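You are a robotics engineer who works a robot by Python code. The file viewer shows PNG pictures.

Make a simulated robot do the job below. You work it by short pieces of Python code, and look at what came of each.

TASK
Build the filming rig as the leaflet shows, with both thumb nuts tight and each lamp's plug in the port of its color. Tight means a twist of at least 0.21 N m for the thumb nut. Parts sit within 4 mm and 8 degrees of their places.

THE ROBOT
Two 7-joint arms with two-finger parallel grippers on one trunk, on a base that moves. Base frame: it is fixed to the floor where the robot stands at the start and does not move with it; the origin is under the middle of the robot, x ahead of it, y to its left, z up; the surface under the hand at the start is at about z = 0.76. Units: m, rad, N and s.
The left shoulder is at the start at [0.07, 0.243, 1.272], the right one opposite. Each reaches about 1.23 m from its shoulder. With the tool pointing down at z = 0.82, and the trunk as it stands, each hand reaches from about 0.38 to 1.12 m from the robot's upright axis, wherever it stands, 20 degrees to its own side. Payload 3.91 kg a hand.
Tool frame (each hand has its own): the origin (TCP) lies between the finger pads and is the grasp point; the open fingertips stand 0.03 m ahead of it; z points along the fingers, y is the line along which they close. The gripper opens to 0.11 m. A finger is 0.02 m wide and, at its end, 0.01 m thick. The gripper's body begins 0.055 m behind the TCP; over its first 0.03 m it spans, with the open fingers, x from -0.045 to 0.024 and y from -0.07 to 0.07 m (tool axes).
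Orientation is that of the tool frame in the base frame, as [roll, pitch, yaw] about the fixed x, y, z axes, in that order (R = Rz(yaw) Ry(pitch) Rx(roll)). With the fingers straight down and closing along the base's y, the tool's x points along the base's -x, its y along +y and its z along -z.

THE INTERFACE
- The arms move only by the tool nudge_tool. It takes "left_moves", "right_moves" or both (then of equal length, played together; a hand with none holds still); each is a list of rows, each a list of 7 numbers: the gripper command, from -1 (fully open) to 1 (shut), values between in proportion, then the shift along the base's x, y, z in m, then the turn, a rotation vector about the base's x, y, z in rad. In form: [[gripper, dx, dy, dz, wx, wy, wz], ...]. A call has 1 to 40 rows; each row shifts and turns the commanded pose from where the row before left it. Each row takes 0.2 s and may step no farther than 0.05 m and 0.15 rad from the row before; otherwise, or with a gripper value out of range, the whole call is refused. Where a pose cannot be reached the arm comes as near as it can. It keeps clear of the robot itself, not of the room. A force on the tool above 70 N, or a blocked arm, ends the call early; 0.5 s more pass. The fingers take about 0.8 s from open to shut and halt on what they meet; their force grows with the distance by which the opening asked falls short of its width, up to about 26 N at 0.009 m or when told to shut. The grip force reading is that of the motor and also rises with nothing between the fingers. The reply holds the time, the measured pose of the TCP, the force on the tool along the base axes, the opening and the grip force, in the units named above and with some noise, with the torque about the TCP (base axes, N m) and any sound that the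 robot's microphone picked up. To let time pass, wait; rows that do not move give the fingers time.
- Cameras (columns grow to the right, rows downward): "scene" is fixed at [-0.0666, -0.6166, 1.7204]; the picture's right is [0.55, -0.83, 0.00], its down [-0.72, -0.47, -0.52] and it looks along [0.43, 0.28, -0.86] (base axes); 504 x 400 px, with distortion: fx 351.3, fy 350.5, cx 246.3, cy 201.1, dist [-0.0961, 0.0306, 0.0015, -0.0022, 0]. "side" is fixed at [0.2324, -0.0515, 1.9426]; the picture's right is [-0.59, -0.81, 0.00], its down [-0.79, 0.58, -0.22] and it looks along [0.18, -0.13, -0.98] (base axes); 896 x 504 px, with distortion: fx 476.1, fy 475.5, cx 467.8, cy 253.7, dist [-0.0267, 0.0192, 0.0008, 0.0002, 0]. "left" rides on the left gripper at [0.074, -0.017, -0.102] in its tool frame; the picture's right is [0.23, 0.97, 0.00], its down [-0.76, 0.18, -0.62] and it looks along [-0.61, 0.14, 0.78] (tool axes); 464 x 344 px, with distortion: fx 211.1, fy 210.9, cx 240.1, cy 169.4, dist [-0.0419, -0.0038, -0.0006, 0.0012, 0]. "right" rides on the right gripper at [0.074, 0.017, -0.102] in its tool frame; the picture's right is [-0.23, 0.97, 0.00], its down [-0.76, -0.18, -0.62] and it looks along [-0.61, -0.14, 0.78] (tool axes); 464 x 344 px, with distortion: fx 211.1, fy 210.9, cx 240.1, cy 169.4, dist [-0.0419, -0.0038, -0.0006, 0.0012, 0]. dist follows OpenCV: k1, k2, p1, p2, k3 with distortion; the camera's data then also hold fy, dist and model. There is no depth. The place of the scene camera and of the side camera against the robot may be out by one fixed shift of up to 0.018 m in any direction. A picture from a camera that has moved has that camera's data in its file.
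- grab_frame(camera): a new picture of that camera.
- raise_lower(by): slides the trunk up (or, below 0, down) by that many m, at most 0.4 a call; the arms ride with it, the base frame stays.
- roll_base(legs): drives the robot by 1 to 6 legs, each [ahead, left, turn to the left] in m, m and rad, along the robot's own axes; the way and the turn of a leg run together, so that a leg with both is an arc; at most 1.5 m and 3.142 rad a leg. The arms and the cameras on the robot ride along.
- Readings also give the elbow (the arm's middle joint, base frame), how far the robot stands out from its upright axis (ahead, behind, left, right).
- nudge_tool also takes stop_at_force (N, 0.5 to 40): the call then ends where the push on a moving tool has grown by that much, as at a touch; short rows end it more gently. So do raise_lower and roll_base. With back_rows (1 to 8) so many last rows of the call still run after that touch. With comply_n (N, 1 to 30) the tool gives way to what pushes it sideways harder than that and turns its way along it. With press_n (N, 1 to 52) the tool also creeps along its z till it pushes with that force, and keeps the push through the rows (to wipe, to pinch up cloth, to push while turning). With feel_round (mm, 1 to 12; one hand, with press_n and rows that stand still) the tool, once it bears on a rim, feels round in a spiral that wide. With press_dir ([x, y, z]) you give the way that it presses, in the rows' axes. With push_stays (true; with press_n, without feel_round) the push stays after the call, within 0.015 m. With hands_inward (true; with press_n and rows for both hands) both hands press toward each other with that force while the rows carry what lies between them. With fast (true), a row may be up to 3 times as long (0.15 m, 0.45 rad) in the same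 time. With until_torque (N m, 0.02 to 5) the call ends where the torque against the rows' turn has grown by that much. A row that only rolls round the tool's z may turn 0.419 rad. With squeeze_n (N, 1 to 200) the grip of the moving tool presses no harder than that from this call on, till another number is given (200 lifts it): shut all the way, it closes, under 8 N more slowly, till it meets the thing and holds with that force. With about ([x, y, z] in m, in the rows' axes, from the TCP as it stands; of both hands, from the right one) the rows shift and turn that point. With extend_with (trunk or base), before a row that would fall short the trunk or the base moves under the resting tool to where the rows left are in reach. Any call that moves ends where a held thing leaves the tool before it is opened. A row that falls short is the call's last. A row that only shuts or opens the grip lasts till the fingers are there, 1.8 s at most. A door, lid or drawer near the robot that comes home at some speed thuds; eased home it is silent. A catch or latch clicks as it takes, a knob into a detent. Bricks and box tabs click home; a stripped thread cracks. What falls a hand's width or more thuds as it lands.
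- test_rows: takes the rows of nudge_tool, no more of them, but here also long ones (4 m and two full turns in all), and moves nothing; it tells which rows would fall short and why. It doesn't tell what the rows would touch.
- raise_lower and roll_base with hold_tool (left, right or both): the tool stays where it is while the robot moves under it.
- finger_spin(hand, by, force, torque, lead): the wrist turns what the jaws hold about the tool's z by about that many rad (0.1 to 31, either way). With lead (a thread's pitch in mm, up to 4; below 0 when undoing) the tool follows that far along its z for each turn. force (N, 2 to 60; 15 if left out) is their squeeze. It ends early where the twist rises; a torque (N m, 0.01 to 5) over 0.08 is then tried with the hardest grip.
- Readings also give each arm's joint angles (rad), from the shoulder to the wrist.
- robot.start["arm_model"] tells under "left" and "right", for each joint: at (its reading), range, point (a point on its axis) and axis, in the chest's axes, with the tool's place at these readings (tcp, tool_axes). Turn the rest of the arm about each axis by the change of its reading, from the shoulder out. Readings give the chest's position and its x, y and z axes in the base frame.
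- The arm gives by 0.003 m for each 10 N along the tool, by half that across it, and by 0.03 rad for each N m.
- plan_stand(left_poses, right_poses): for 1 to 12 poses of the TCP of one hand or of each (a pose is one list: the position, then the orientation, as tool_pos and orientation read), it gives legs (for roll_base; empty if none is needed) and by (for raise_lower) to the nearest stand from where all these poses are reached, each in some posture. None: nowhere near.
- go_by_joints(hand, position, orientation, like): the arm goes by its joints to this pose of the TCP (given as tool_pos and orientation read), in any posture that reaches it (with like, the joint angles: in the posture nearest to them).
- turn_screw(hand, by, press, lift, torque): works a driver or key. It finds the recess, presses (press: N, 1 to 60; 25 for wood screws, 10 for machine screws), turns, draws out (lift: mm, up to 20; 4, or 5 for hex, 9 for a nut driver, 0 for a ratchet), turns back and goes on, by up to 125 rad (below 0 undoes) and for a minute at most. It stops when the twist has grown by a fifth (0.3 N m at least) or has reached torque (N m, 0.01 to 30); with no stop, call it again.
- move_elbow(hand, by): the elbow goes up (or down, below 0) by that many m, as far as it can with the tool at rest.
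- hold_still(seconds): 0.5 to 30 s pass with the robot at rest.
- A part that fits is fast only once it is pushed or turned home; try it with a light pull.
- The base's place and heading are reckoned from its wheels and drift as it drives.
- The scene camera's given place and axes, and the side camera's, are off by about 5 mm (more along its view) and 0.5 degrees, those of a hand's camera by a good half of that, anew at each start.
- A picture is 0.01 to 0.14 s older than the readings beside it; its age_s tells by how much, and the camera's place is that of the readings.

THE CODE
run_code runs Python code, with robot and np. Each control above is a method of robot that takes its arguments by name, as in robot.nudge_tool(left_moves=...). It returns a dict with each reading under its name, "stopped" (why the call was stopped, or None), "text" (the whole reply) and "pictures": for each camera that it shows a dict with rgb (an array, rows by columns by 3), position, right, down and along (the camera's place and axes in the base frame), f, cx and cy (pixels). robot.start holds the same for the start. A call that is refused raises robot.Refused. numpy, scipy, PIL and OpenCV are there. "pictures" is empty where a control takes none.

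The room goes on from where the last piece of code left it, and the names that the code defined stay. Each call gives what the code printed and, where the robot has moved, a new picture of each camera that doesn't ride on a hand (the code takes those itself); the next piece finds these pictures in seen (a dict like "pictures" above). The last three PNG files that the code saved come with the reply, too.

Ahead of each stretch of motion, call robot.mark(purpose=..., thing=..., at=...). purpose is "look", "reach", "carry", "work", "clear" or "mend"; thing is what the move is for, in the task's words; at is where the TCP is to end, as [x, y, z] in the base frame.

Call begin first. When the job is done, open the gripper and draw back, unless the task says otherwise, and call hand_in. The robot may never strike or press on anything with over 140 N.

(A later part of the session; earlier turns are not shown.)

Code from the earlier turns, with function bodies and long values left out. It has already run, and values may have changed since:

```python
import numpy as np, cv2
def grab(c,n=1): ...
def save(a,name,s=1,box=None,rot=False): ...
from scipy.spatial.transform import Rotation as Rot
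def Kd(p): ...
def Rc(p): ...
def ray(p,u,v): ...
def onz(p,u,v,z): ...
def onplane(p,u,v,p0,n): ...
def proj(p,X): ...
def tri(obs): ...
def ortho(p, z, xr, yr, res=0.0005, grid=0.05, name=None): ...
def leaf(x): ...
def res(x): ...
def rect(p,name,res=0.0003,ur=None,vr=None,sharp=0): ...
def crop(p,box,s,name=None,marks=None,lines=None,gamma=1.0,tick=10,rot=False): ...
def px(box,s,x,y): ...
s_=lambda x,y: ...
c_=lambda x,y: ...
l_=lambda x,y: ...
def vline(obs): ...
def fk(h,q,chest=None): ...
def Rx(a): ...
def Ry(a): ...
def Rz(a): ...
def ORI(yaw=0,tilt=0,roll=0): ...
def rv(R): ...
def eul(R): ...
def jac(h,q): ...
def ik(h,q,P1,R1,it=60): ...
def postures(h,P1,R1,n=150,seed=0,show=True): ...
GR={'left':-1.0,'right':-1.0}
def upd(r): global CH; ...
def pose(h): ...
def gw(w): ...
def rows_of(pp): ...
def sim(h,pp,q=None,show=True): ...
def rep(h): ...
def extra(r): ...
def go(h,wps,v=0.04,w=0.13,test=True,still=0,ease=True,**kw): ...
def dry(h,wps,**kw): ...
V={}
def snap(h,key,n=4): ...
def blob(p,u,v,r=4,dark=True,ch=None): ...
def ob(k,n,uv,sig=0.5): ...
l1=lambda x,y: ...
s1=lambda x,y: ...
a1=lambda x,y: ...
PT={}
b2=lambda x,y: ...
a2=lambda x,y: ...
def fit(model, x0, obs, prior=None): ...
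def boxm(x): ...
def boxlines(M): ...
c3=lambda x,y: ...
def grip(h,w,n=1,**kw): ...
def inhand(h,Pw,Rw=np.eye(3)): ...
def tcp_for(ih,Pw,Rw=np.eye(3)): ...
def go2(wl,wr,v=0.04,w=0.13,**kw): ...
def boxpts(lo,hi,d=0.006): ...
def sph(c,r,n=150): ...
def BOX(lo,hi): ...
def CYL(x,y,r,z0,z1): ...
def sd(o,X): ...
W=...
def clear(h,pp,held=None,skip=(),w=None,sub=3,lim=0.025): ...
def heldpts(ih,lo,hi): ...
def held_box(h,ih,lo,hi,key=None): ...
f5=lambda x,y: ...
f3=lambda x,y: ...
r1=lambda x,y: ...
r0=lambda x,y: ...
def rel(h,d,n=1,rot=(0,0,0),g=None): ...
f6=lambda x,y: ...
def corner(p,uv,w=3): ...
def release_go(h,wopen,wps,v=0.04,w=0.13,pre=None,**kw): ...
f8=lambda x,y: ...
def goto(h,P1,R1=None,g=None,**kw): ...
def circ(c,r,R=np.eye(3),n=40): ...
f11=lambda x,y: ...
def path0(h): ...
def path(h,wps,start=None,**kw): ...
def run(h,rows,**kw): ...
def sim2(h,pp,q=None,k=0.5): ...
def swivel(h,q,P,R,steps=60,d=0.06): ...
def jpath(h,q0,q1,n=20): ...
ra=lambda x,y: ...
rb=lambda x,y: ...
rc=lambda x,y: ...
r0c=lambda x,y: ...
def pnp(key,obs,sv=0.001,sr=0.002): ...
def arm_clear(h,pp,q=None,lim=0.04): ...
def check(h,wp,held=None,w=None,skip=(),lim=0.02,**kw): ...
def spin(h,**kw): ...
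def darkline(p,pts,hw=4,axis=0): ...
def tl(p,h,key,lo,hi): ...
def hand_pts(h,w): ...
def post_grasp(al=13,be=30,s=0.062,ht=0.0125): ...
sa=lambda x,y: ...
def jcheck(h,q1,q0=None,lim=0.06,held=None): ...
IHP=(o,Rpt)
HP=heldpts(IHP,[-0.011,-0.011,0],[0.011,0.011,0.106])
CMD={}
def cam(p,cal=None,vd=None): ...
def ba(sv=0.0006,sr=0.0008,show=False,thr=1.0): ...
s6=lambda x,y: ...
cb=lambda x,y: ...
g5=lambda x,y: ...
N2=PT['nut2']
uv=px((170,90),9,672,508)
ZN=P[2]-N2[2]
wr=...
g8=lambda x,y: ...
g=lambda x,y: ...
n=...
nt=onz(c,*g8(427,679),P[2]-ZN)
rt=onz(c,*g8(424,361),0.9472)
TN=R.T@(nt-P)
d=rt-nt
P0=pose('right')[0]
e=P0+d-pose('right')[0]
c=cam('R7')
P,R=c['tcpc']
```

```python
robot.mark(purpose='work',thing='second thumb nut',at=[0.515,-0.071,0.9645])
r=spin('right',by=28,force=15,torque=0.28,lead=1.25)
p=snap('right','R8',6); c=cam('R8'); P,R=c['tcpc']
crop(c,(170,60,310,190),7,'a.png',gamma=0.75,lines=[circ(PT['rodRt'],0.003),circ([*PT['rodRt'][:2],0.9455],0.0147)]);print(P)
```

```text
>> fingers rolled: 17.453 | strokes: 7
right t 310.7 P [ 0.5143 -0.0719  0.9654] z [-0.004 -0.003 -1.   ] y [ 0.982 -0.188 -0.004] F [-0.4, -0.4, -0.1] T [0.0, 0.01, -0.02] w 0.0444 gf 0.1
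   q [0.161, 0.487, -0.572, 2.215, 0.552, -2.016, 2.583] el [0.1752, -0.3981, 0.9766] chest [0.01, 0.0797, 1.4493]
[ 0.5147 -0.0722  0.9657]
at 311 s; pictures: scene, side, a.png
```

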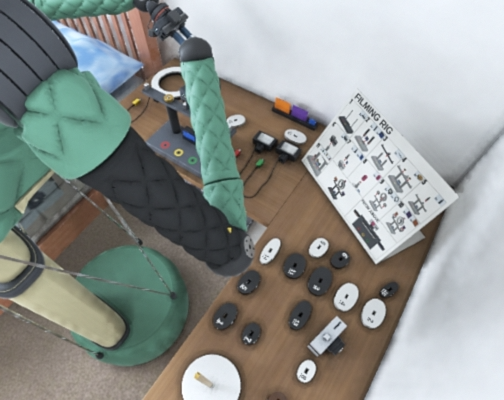

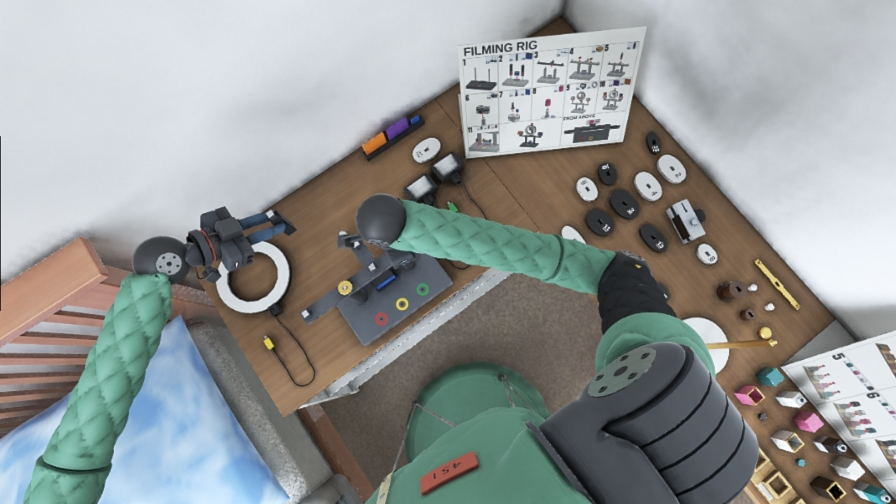

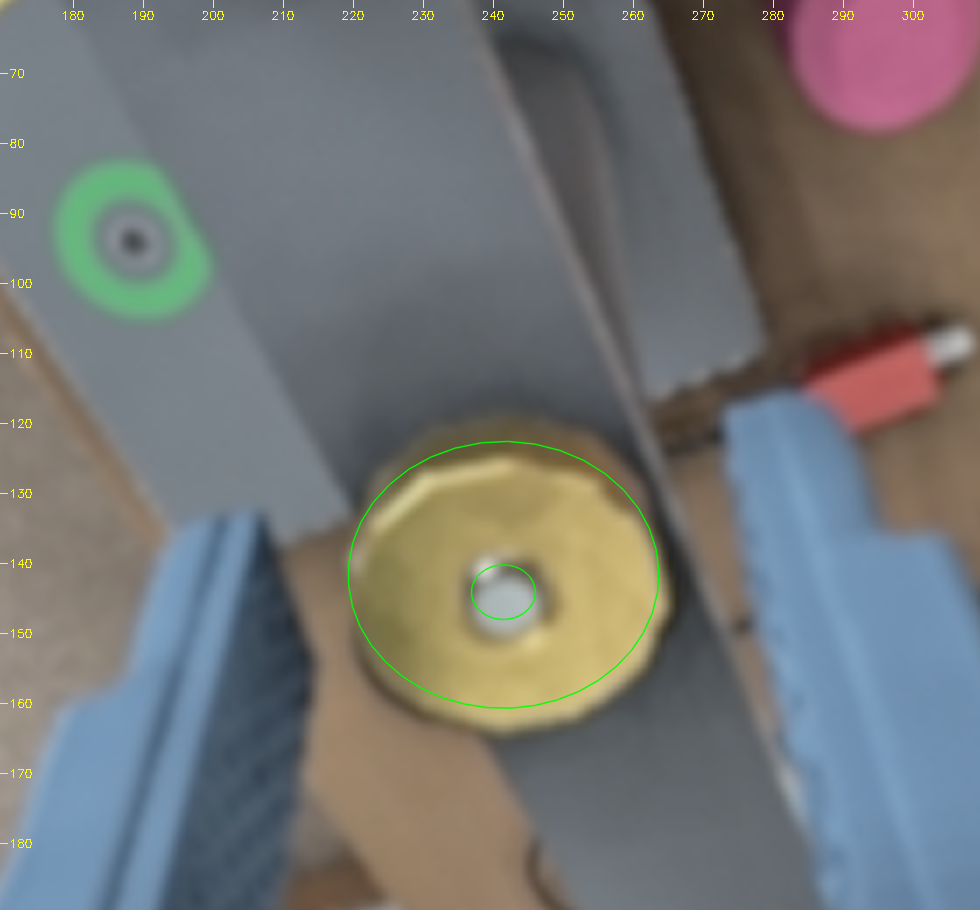

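```python
g=lambda x,y:px((170,60),7,x,y)
ob('R8','rodRt',g(504,603),0.3); ob('R8','portG',g(133,241),0.3); ob('R7','rodRt',px((190,60),7,372,585),0.4)
r=upd(robot.move_elbow(hand='right',by=0.15)); extra(r); rep('right')
r=spin('right',by=10,force=15,torque=0.26,lead=1.25)
p=snap('right','R9',6); c=cam('R9'); P,R=c['tcpc']
crop(c,(170,60,310,190),7,'a.png',gamma=0.75,lines=[circ(PT['rodRt'],0.003),circ([*PT['rodRt'][:2],0.9455],0.0147)]);print(P)
```

```text
right t 312.5 P [ 0.5143 -0.0728  0.9651] z [-0.004 -0.003 -1.   ] y [ 0.982 -0.188 -0.004] F [0.6, 0.3, -0.4] T [0.0, -0.01, 0.02] w 0.0444 gf 0.2
   q [0.592, 0.801, -1.121, 2.217, 0.869, -1.686, 2.974] el [0.3064, -0.5284, 1.1267] chest [0.0116, 0.0797, 1.4502]
STOPPED: the twist at the wrist rose to the torque asked for
  >> fingers rolled: 8.116 | strokes: 5 | stopped: the twist at the wrist rose to the torque asked for
right t 354.4 P [ 0.5141 -0.0722  0.963 ] z [-0.012  0.002 -1.   ] y [-0.424  0.906  0.007] F [-0.5, 0.2, -0.7] T [0.0, 0.0, 0.01] w 0.0446 gf 0.0
   q [0.634, 0.815, -1.168, 2.213, 0.894, -1.656, 0.799] el [0.3134, -0.5352, 1.1405] chest [0.0113, 0.0797, 1.4501]
[ 0.5137 -0.0723  0.9633]
at 354 s; pictures: scene, side, a.png
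```

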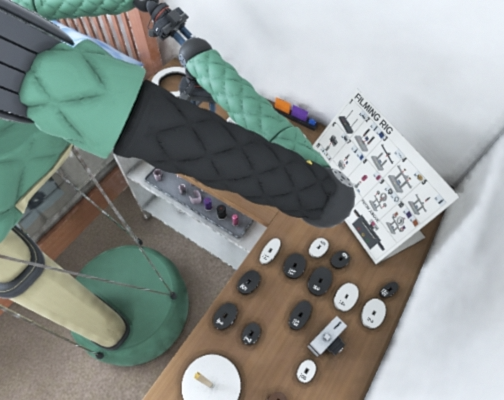

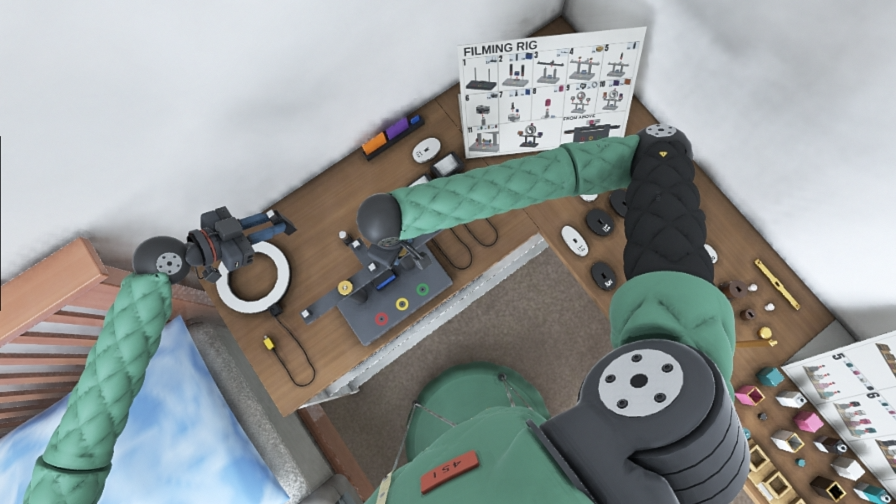

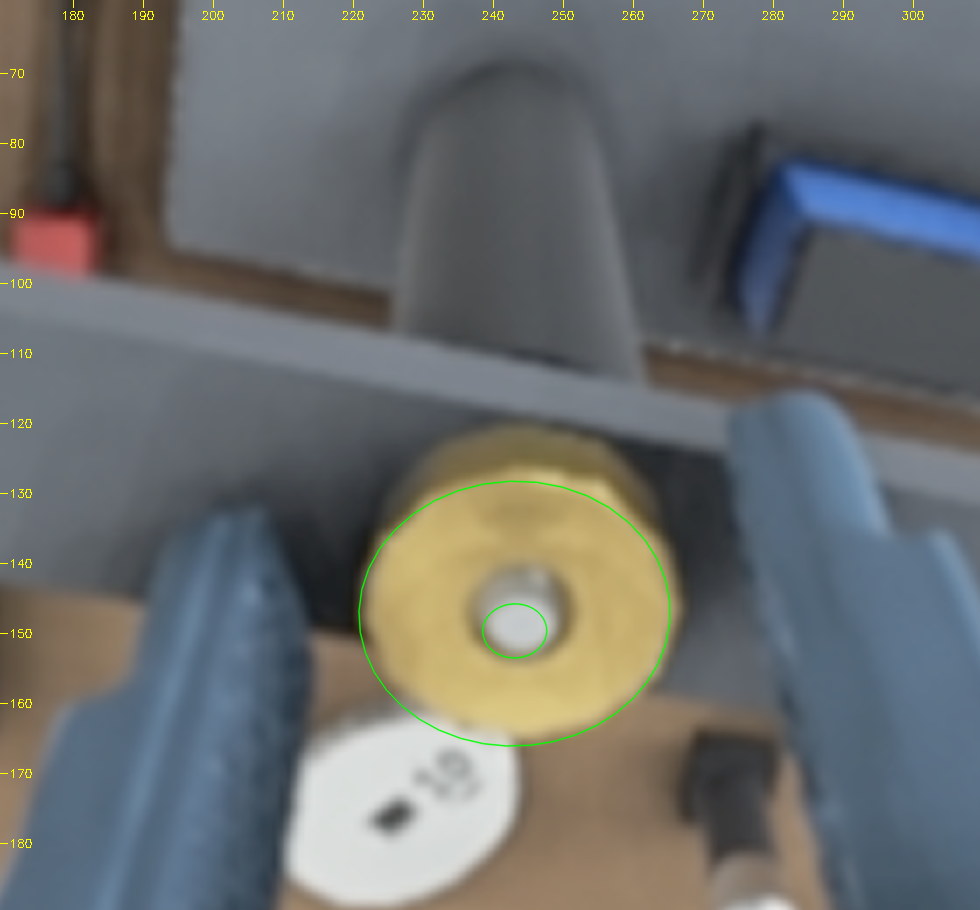

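```python
g=lambda x,y:px((170,60),7,x,y)
ob('R9','rodRt',g(517,624),0.3); ob('R9','d10',g(392,815),0.4)
W['nutR']=CYL(0.515,-0.0712,0.015,0.932,0.948)
ba(show=['rodLt','rodRt','pC','pB','pR'])
crop(cam('S0'),(655,190,720,255),14,'a.png',gamma=0.75,tick=5); crop(cam('C5'),(298,308,358,365),14,'b.png',gamma=0.75,tick=5); crop(cam('R3'),(90,165,170,245),11,'c.png',gamma=0.75);
```

```text
cost 175.4 dof 322
left [-2.5  1.   4.7  3.  -6.5 -2.9] +- [0.3 0.3 0.5 0.8 1.  1.3]
right [-0.3 -1.1  1.9  1.   0.3  1.2] +- [0.5 0.5 0.7 1.3 1.5 1.3]
side [  9.5  -1.  -12.4   3.1   1.2  -2.5] +- [1.9 2.1 1.3 1.8 1.6 1.2]
scene [ 11.5   9.4 -10.7   0.9  -3.9   5.2] +- [2.2 2.9 3.2 2.9 2.5 1.3]
drift [ 0.2 -1.7 -0.1  0.  -0.1 -0.4] +- [0.4 0.4 0.3 0.3 0.3 1.4]
rodLt [0.5143 0.0688 0.9471] [0.4 0.4 0.6]
rodRt [ 0.5145 -0.0716  0.9472] [0.4 0.4 0.6]
pC [ 0.5152 -0.0013  0.9525] [0.4 0.4 0.6]
pB [ 0.5773 -0.0018  0.9523] [0.5 0.5 0.6]
pR [ 0.5146 -0.166   0.9526] [0.5 0.6 0.7]
[('L1', 'rodRb', [1.3, -0.6]), ('L8', 'rodLt', [-1.4, -2.3]), ('R1', 'rodRb', [-0.9, -1.9]), ('R2', 'rodRt', [1.5, 0.9])]
at 354 s; pictures: a.png, b.png, c.png
```

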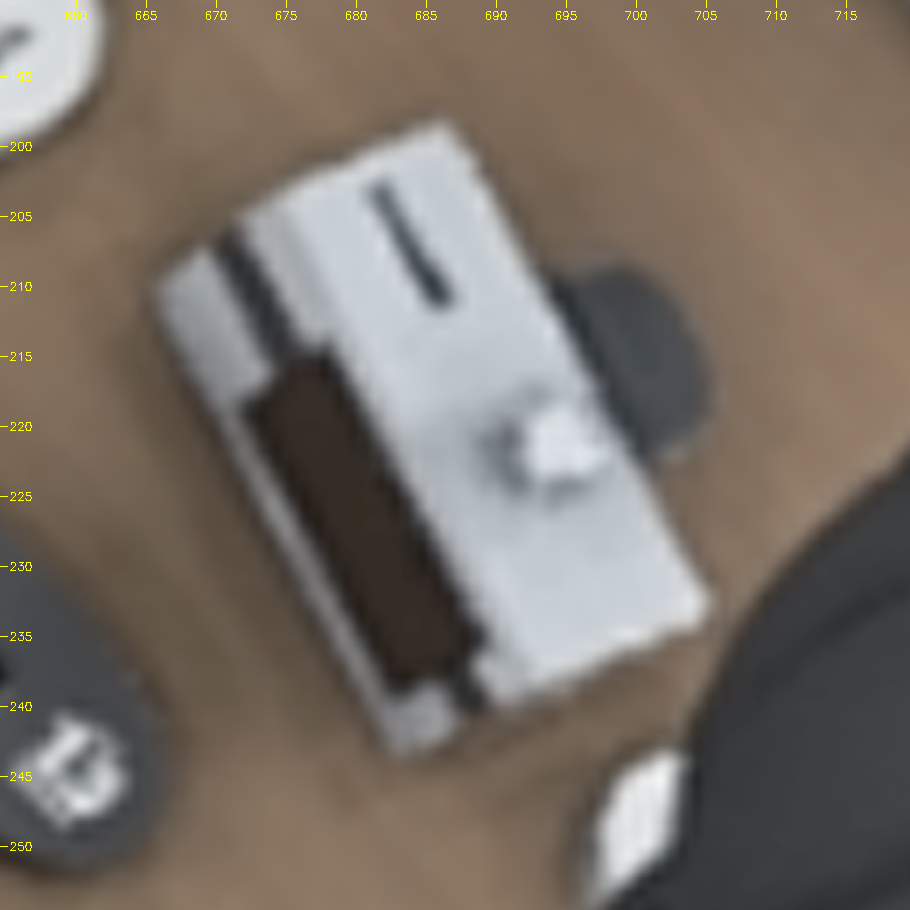

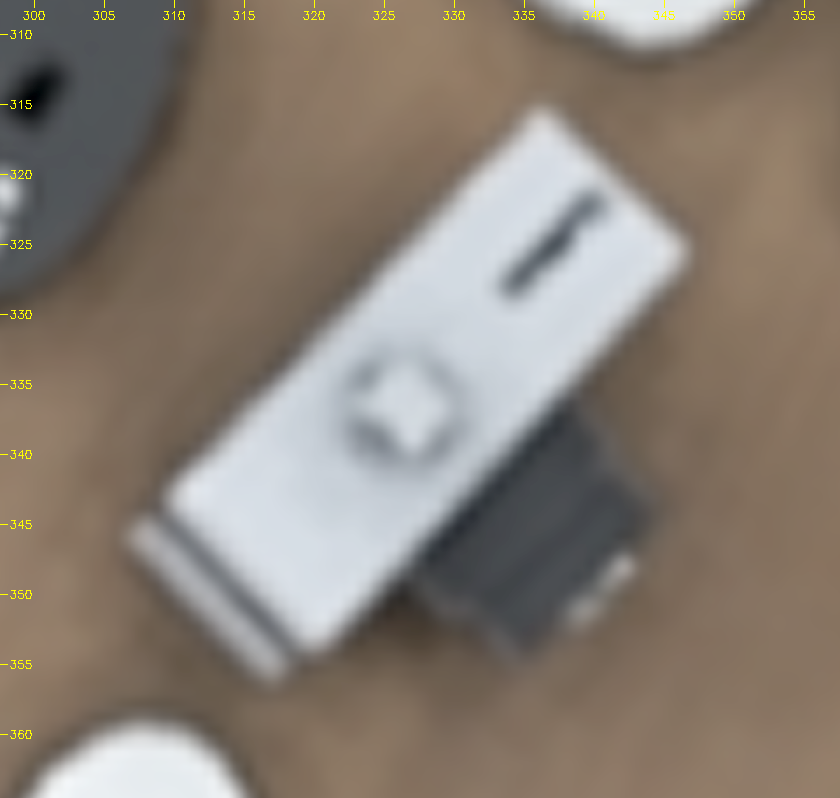

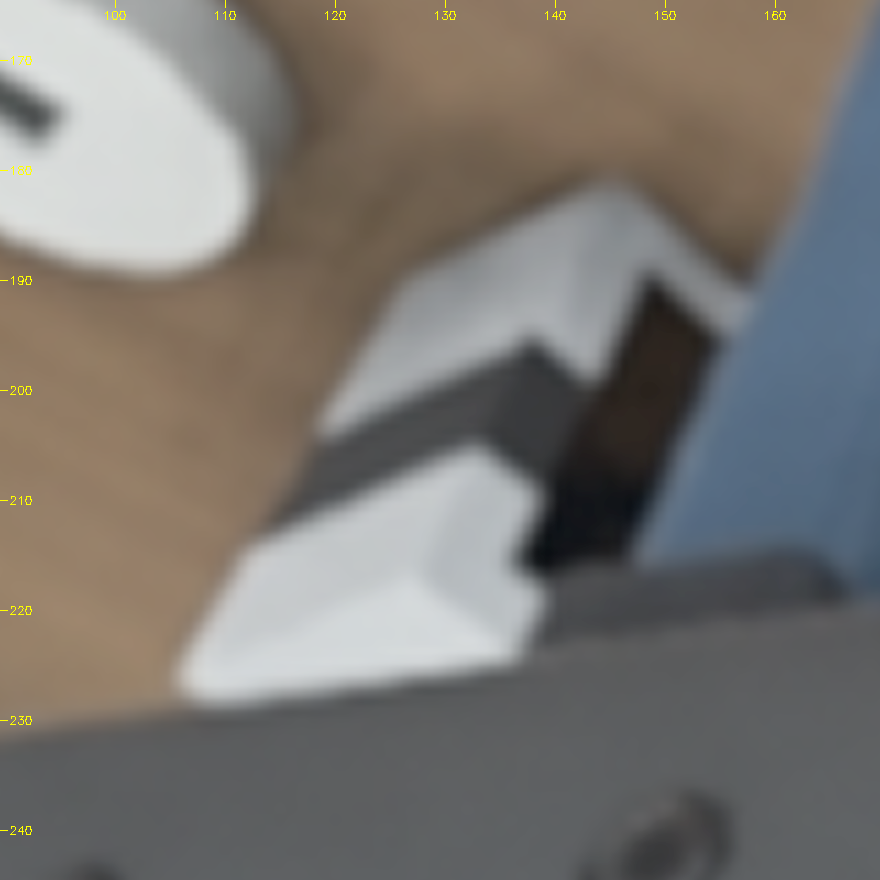

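```python
A=lambda x,y:px((655,190),14,x,y); B=lambda x,y:px((298,308),14,x,y); C=lambda x,y:px((90,165),11,x,y)
xk=fit(boxm,[0.185,-0.68,-0.15,0.095,0.035,0.76,0.815],[('S0',(1,-1,1),A(445,118)),('S0',(-1,-1,1),A(715,612)),('S0',(-1,1,1),A(537,692)),('S0',(1,1,1),A(290,188)),('S0',(1,1,0),A(150,292)),('S0',(-1,1,0),A(400,762)),
 ('C5',(1,1,1),B(541,100)),('C5',(1,-1,1),B(697,253)),('C5',(-1,-1,1),B(318,658)),('C5',(-1,1,1),B(160,498)),('C5',(-1,1,0),B(122,535)),('C5',(-1,-1,0),B(275,690)),
 ('R3',(-1,1,0),C(615,173)),('R3',(-1,-1,0),C(402,280)),('R3',(-1,-1,1),C(175,685)),('R3',(-1,1,1),C(410,572))],lambda x:[(x[5]-0.76)/0.0003])
Rk=Rz(np.degrees(xk[2])); ck=np.array([xk[0],xk[1],0.76]); loc=lambda X:Rk.T@(X-ck)
pg=tri([(cam('S0'),)+A(562,446),(cam('C5'),)+B(405,405)]); print('peg',pg,loc(pg[0]))
for a_,b_ in(((377,185),(600,192)),((446,308),(505,297))): print('slot',loc(onz(cam('S0'),*A(*a_),xk[6])),loc(onz(cam('C5'),*B(*b_),xk[6])))
print('lens',[loc(onz(cam('C5'),*B(*q),0.787)) for q in((655,515),(522,665),(565,400),(412,575))])
```

```text
x [ 0.1914 -0.6883 -0.2484  0.0973  0.0349  0.76    0.8156] res [ 0.3  0.2 -0.2  0.1 -0.1 -0.4 -1.1  0.3 -0.1 -0.3 -0.3  0.1  0.2  0.4 -0.4 -0.2  0.4 -1.1  1.1 -0.7  0.4  0.2 -0.7 -0.4 -0.1  0.1 -0.5  0.2 -0.9 -0.5  0.
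  0.1 -0.1]
peg (array([ 0.1791, -0.6853,  0.8286]), [array([-0. , -0.1]), array([-0.1,  0.1])]) [-0.0128 -0.0001  0.0686]
slot [0.043  0.0002 0.0556] [0.0444 0.0004 0.0556]
slot [ 0.0183 -0.0005  0.0556] [ 0.0179 -0.0002  0.0556]
lens [array([ 0.0179, -0.0448,  0.027 ]), array([-0.0189, -0.0453,  0.027 ]), array([ 0.0211, -0.0204,  0.027 ]), array([-0.0219, -0.0217,  0.027 ])]
at 354 s; pictures: none, as the robot has not moved
```

```python
def go2(wl,wr,v=0.04,w=0.13,still=0,pre=0,**kw):
    n=max(len(path('left',wl,v=v,w=w)),len(path('right',wr,v=v,w=w)))-1
    pl,pr=path('left',wl,v=v,w=w,n=n),path('right',wr,v=v,w=w,n=n); rl=rows_of(pl); rr=rows_of(pr)
    rl+=[[rl[-1][0],0,0,0,0,0,0]]*still; rr+=[[rr[-1][0],0,0,0,0,0,0]]*still
    t=robot.test_rows(left_moves=rl,right_moves=rr)
    if 'every row is in reach' not in t['text']: print('NOT RUN',t['text']); return
    r=upd(robot.nudge_tool(left_moves=rl,right_moves=rr,**kw)); GR['left']=rl[-1][0];GR['right']=rr[-1][0]
    if r['stopped']: print('STOPPED',r['stopped']); CMD.clear()
    else: CMD['left']=pl[-1][:2]; CMD['right']=pr[-1][:2]
    if 'heard' in r['text']: print([l for l in r['text'].split('\n') if 'heard' in l])
    for h in('left','right'): rep(h); print('   err',((pose(h)[0]-path0(h)[0])*1e3).round(1))
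    return r
W['camera']=BOX([0.135,-0.74,0.76],[0.245,-0.66,0.83])
TH=np.degrees(xk[2])+90
P,R=pose('right')
wr=[([P[0],P[1],1.005],None),([0.47,-0.16,1.03],ORI(30,0)),([0.33,-0.45,1.0],ORI(55,0),0.11),([0.21,-0.65,0.93],ORI(TH,0)),([xk[0],xk[1],0.885],)]
E=check('right',wr+[([xk[0],xk[1],0.815],)],lim=0.03); print(E[::3,4:].round(2))
PB=PT['pB'].copy()
Pp,Rp=tcp_for(IHP,[PB[0],PB[1],0.964]); wl=[(Pp+[0.02,0.02,0.01],Rp),(Pp,Rp)]
check('left',wl,HP,w=0.022);
```

```text
23 rows every row is in reach
  clr ('fingers', 'camera') -5.4 at [ 0.191 -0.688  0.853]
  clr ('fingers', 'bar') 6.0 at [ 0.514 -0.072  0.968]
  clr ('fingers', 'nutR') 6.9 at [ 0.514 -0.072  0.968]
  clr ('fingers', 'rodR') 17.2 at [ 0.514 -0.072  0.968]
  clr ('fingers', 'tubeR') 19.3 at [ 0.514 -0.072  0.968]
  clr ('fingers', 'stub') 24.8 at [ 0.514 -0.072  0.968]
  clr ('fingers', 'table2') 25.0 at [ 0.191 -0.688  0.815]
  clr ('fingers', 'pC') 25.1 at [ 0.514 -0.072  0.968]
sim2 elbow min [ 0.0399 -0.7009  1.1467] max [ 0.322  -0.5323  1.5927] err 0.0 q [ 0.14  1.71 -1.46  1.81  1.22 -0.27 -0.94]
  arm []
[[ 0.65  0.82 -1.16  2.21  0.92 -1.66  0.79]
 [ 0.64  1.01 -1.11  2.35  1.   -1.62  0.7 ]
 [ 0.55  1.3  -1.1   2.42  1.01 -1.41  0.44]
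 [ 0.46  1.58 -1.15  2.41  1.02 -1.12  0.14]
 [ 0.38  1.79 -1.24  2.34  1.05 -0.84 -0.18]
 [ 0.29  1.88 -1.35  2.21  1.08 -0.58 -0.51]
 [ 0.17  1.9  -1.41  2.03  1.23 -0.34 -0.91]
 [ 0.14  1.74 -1.45  1.83  1.23 -0.27 -0.96]]
6 rows every row is in reach
  clr ('held', 'pB') 12.0 at [0.577 0.021 1.041]
sim2 elbow min [0.3643 0.6322 1.1122] max [0.3657 0.6558 1.1354] err 0.0 q [ 0.68  0.67 -1.16  2.04  1.35 -0.78 -0.56]
  arm []
at 354 s; pictures: scene, side
```

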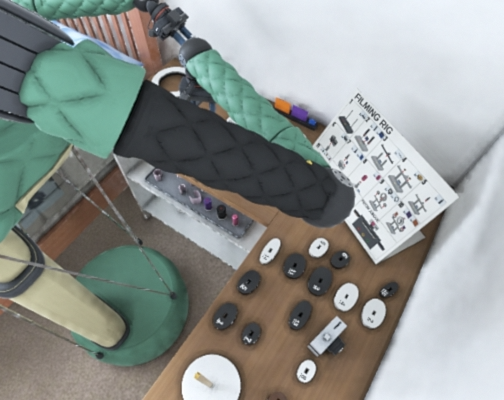

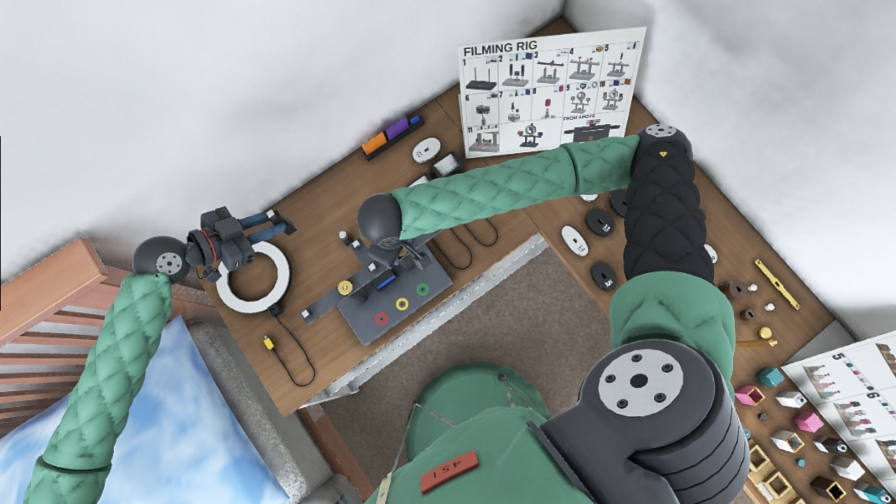

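```python
robot.mark(purpose='carry',thing='camera post',at=[Pp[0],Pp[1],Pp[2]-0.032])
go2(wl,wr,still=1)
p=snap('left','L33'); c=cam('L33'); P,R=c['tcpc']
def hb(key,ih,lo,hi):
    P,R=cam(key)['tcpc']
    return boxlines({(i,j,k):P+R@(ih[0]+ih[1]@np.array([(lo[0],0,hi[0])[i+1],(lo[1],0,hi[1])[j+1],(lo[2],hi[2])[k]])) for i in(-1,1) for j in(-1,1) for k in(0,1)})
def pegl(p,h=0.02,a=0.012): return boxlines(boxm([p[0],p[1],0,a,a,p[2]-h,p[2]]))
crop(c,(190,0,330,200),6,'a.png',gamma=0.7,lines=hb('L33',IHP,[-0.011,-0.011,0],[0.011,0.011,0.0856])+pegl(PB))
p=snap('right','R10',6); crop(cam('R10'),(110,20,370,200),5,'b.png',gamma=0.8,lines=boxlines(boxm(xk)));
```

```text
left t 359.8 P [0.5758 0.0202 1.0403] z [ 0.004 -0.841 -0.541] y [ 1.     0.005 -0.   ] F [0.3, -0.3, -0.7] T [0.04, 0.0, 0.02] w 0.0212 gf 26.5
   q [0.668, 0.682, -1.145, 2.061, 1.344, -0.775, -0.557] el [0.3554, 0.638, 1.1102] chest [0.007, 0.0737, 1.45]
   err [-1.5 -0.7 -0.8]
right t 359.8 P [ 0.192  -0.6876  0.8877] z [ 0.001 -0.001 -1.   ] y [-0.97   0.244 -0.002] F [-0.3, 0.6, -0.3] T [-0.02, 0.01, -0.03] w 0.1096 gf 0.0
   q [0.134, 1.852, -1.44, 1.941, 1.251, -0.267, -0.958] el [0.0584, -0.6936, 1.5645] chest [0.007, 0.0737, 1.45]
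   err [0.6 0.7 2.7]
at 360 s; pictures: scene, side, a.png, b.png
```

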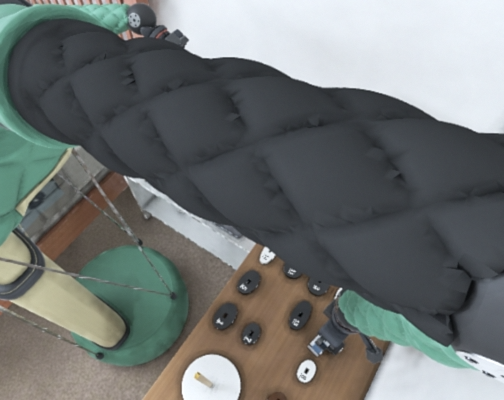

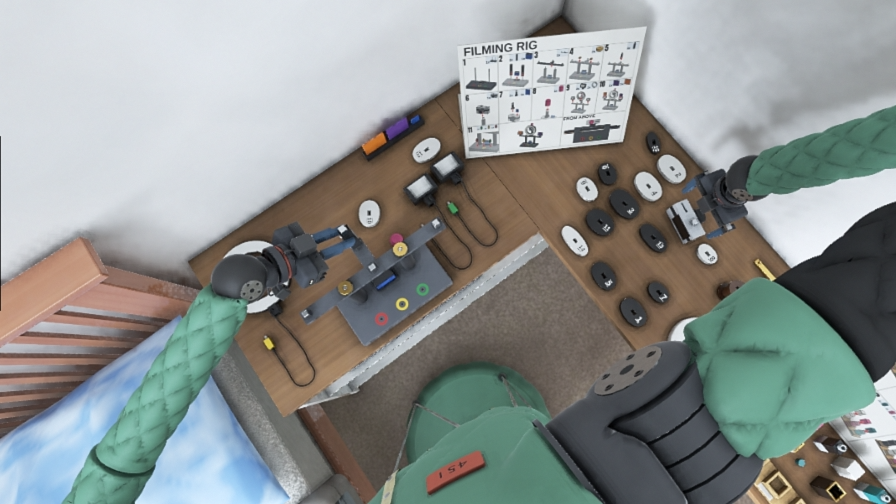

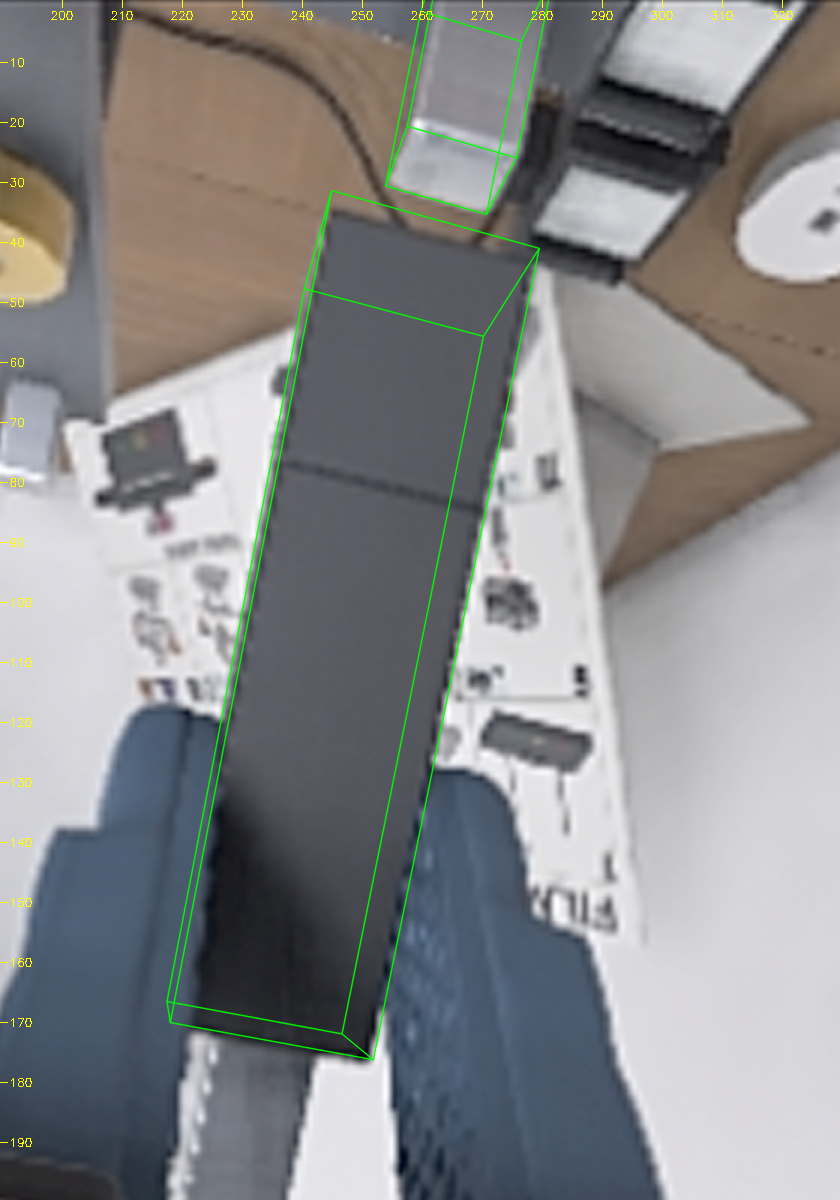

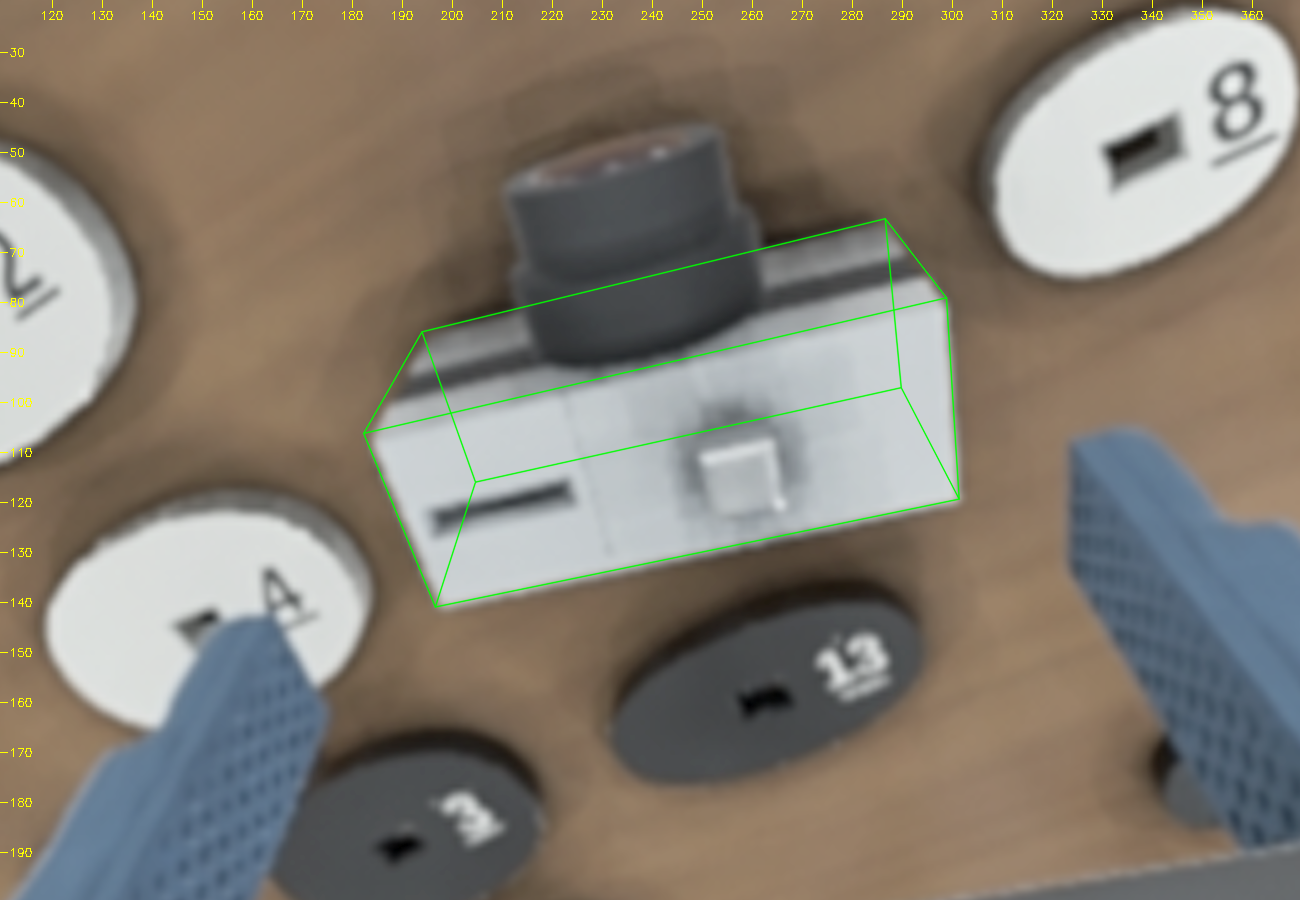

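```python
g=lambda x,y:px((190,0),6,x,y)
c=cam('L33'); P,R=c['tcpc']
def postm(x):
    Ro=Rot.from_rotvec([0,x[3],0]).as_matrix()@IHP[1]; o=IHP[0]+x[:3]; a=x[4]/2; L=x[5]
    M={(i,k):P+R@(o+Ro@[i*a,a,(0,L)[k]]) for i in(-1,1) for k in(0,1)}; M['o']=P+R@o; M['t']=P+R@(o+Ro@[0,0,L+0.02]); M['ih']=(o,Ro); return M
xx=fit(postm,[0,0,0,0,0.0216,0.0856],[('L33',(-1,0),g(330,208)),('L33',(1,0),g(535,265)),('L33',(-1,1),g(190,1032)),('L33',(1,1),g(372,1062))],lambda x:[(x[4]-0.0216)/0.0008,(x[5]-0.0856)/0.0006,x[3]/0.02])
M=postm(xx); print(M['o'],M['t'],PB)
print('peg',onz(c,*g(452,168),PB[2]))
S7=grab('side',8); S7['hand']='side'; V['S7']=S7
crop(cam('S7'),(325,210,385,270),14,'a.png',tick=5,gamma=0.8,lines=pegl(M['t'])+pegl(PB)+pegl(PT['pC']));
```

```text
x [-0.0015  0.0009  0.0011 -0.0031  0.0213  0.0856] res [ 1.4  0.4  0.1 -0.  -1.7 -0.6  0.1  0.3 -0.4  0.1 -0.2]
[ 0.5766 -0.0041  0.9639] [ 0.5766 -0.0034  1.0696] [ 0.5773 -0.0018  0.9523]
peg [ 0.5775 -0.0009  0.9523]
at 360 s; pictures: a.png
```

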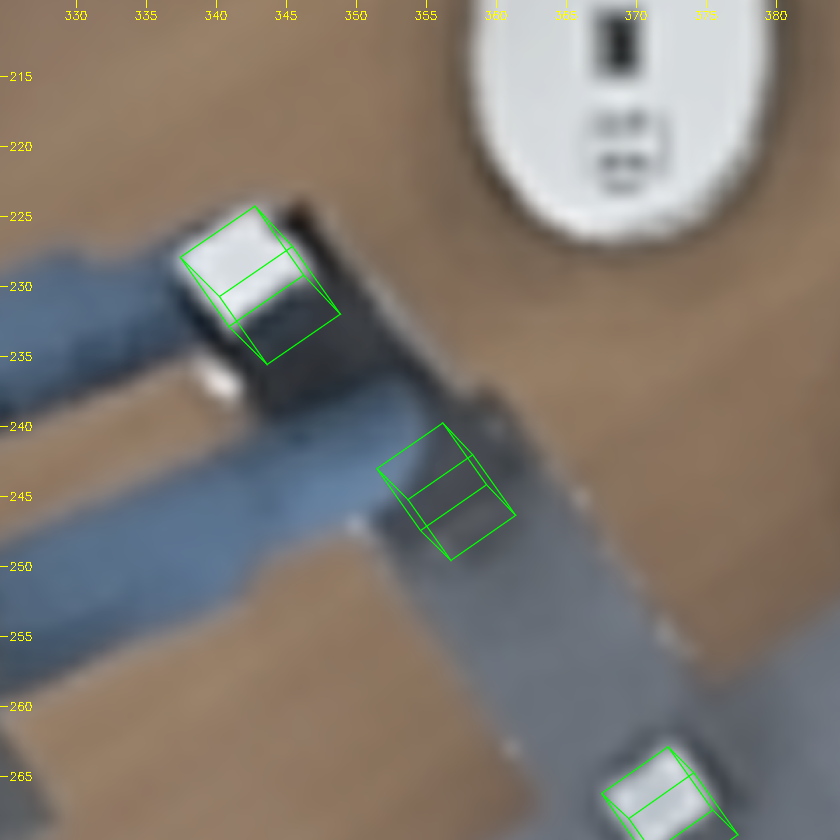

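```python
IHP=M['ih']
P0=pose('left')[0]; d=np.array([0.001,0.0026,-0.006])
run('left',rel('left',d,2)+rel('left',[0,0,0],1))
e=P0+d-pose('left')[0]; print(e)
r=run('left',rel('left',[e[0]*0.5,e[1]*0.5,-0.002],1)+rel('left',[0,0,-0.024],8),stop_at_force=7)
p=snap('left','L34'); c=cam('L34'); P,R=c['tcpc']; print(P+R@IHP[0])
crop(c,(190,0,330,200),5,'a.png',gamma=0.7,lines=hb('L34',IHP,[-0.0107,-0.0107,0],[0.0107,0.0107,0.0856])+pegl(PB));
```

```text
left t 360.5 P [0.5779 0.0223 1.0353] z [ 0.004 -0.841 -0.541] y [ 1.     0.005 -0.   ] F [-0.4, -0.2, -0.7] T [0.01, 0.0, 0.01] w 0.0212 gf 26.2
   q [0.663, 0.684, -1.147, 2.053, 1.351, -0.77, -0.572] el [0.3555, 0.6362, 1.1112] chest [0.007, 0.0739, 1.45]
   err mm [-0.4 -1.2  0.2] mrad [-4.9  0.3  4.7]
[-0.0011  0.0005 -0.001 ]
  >> stopped in row 6 (left hand): the force on the tool changed by as much as was asked; the commanded pose now lies on the row's line, as far along as the tool got
left t 362.1 P [0.5759 0.022  1.0281] z [ 0.006 -0.839 -0.544] y [1.    0.003 0.005] F [1.6, -0.3, 1.2] T [-0.05, -0.12, 0.01] w 0.0212 gf 26.1
   q [0.654, 0.684, -1.15, 2.049, 1.34, -0.759, -0.579] el [0.3497, 0.6357, 1.1089] chest [0.0073, 0.0737, 1.45]
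   err mm [-1.8 -1.8  0. ] mrad [-1.9 -5.2  3.2]
[ 0.5777 -0.0025  0.9511]
at 362 s; pictures: scene, side, a.png
```

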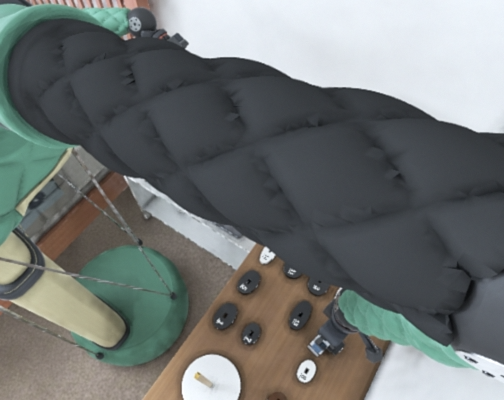

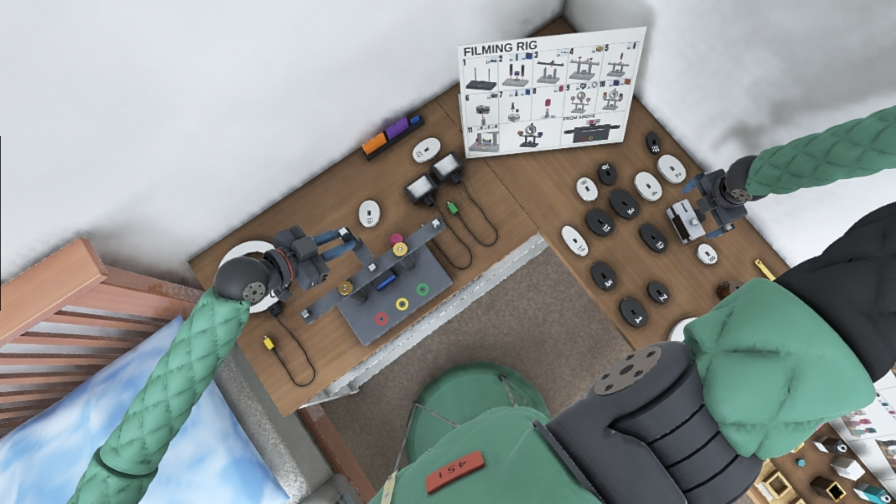

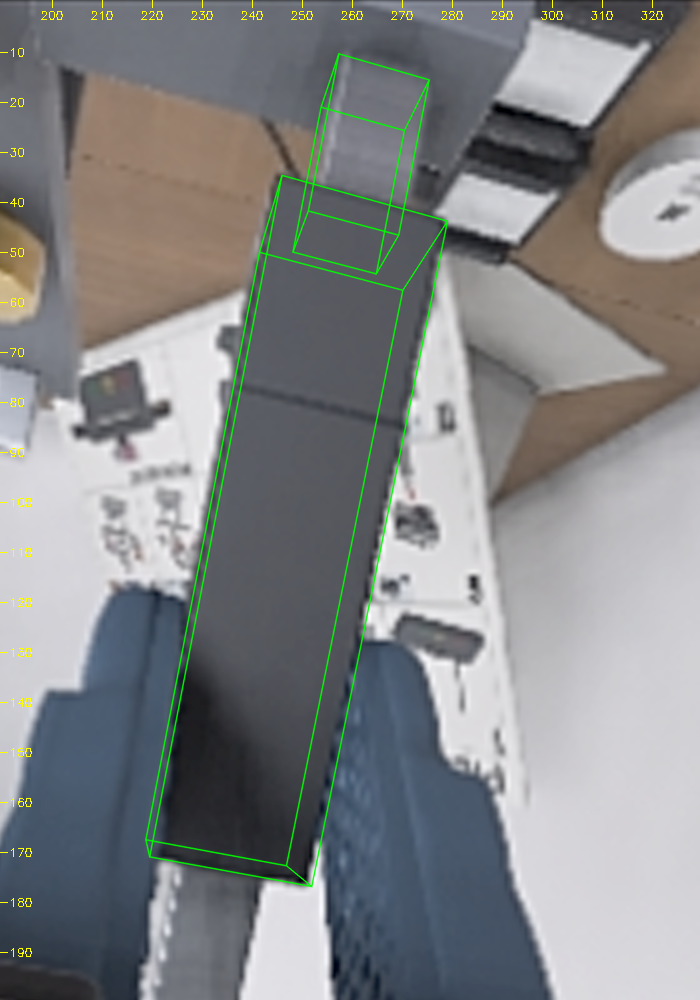

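```python
r=run('left',rel('left',[0.0011,0.0007,0.0],1)+rel('left',[0,0,-0.021],7),stop_at_force=10)
P,R=pose('left'); print(P+R@IHP[0])
```

```text
left t 364.1 P [0.577  0.0228 1.0095] z [-0.002 -0.842 -0.539] y [ 1.    -0.004  0.003] F [-0.1, -2.3, 3.4] T [-0.23, -0.03, 0.01] w 0.0212 gf 25.9
   q [0.641, 0.677, -1.159, 2.016, 1.365, -0.747, -0.632] el [0.3496, 0.6356, 1.1037] chest [0.0067, 0.0737, 1.4502]
   err mm [-1.8 -1.7  2.4] mrad [-6.9 -3.  -4.1]
[ 0.578  -0.0022  0.9332]
at 364 s; pictures: scene, side
```

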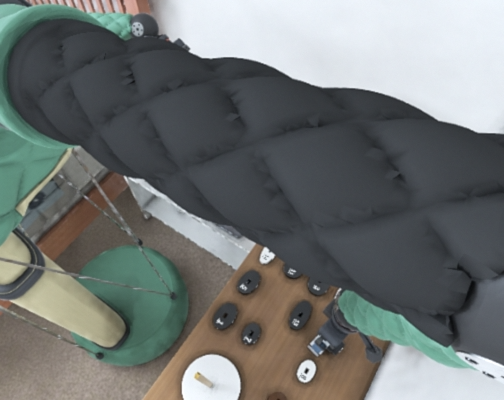

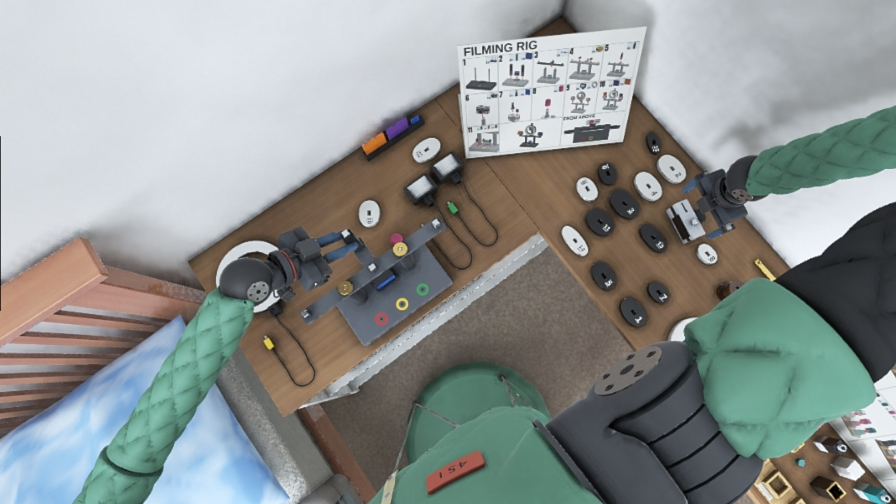

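```python
robot.mark(purpose='work',thing='camera post',at=[0.577,0.023,1.008])
r=run('left',rel('left',[0,-0.0004,-0.006],4)+rel('left',[0,0,0],2),stop_at_force=14)
P,R=pose('left'); print(P+R@IHP[0])
p=snap('left','L35'); c=cam('L35')
crop(c,(190,0,330,200),5,'a.png',gamma=0.7,lines=hb('L35',IHP,[-0.0107,-0.0107,0],[0.0107,0.0107,0.0856]));
```

```text
>> heard: snap | stopped in row 5 (left hand): the force on the tool changed by as much as was asked; the commanded pose now lies on the row's line, as far along as the tool got
left t 365.6 P [0.5772 0.0222 1.0066] z [-0.    -0.844 -0.537] y [ 1.    -0.002  0.002] F [-1.7, -0.5, 1.4] T [-0.03, -0.02, -0.01] w 0.0212 gf 25.9
   q [0.637, 0.675, -1.157, 2.014, 1.37, -0.744, -0.639] el [0.3478, 0.6331, 1.1069] chest [0.0066, 0.0741, 1.4498]
   err mm [0. 0. 0.] mrad [0. 0. 0.]
[ 0.5782 -0.003   0.9304]
at 366 s; pictures: scene, side, a.png
```

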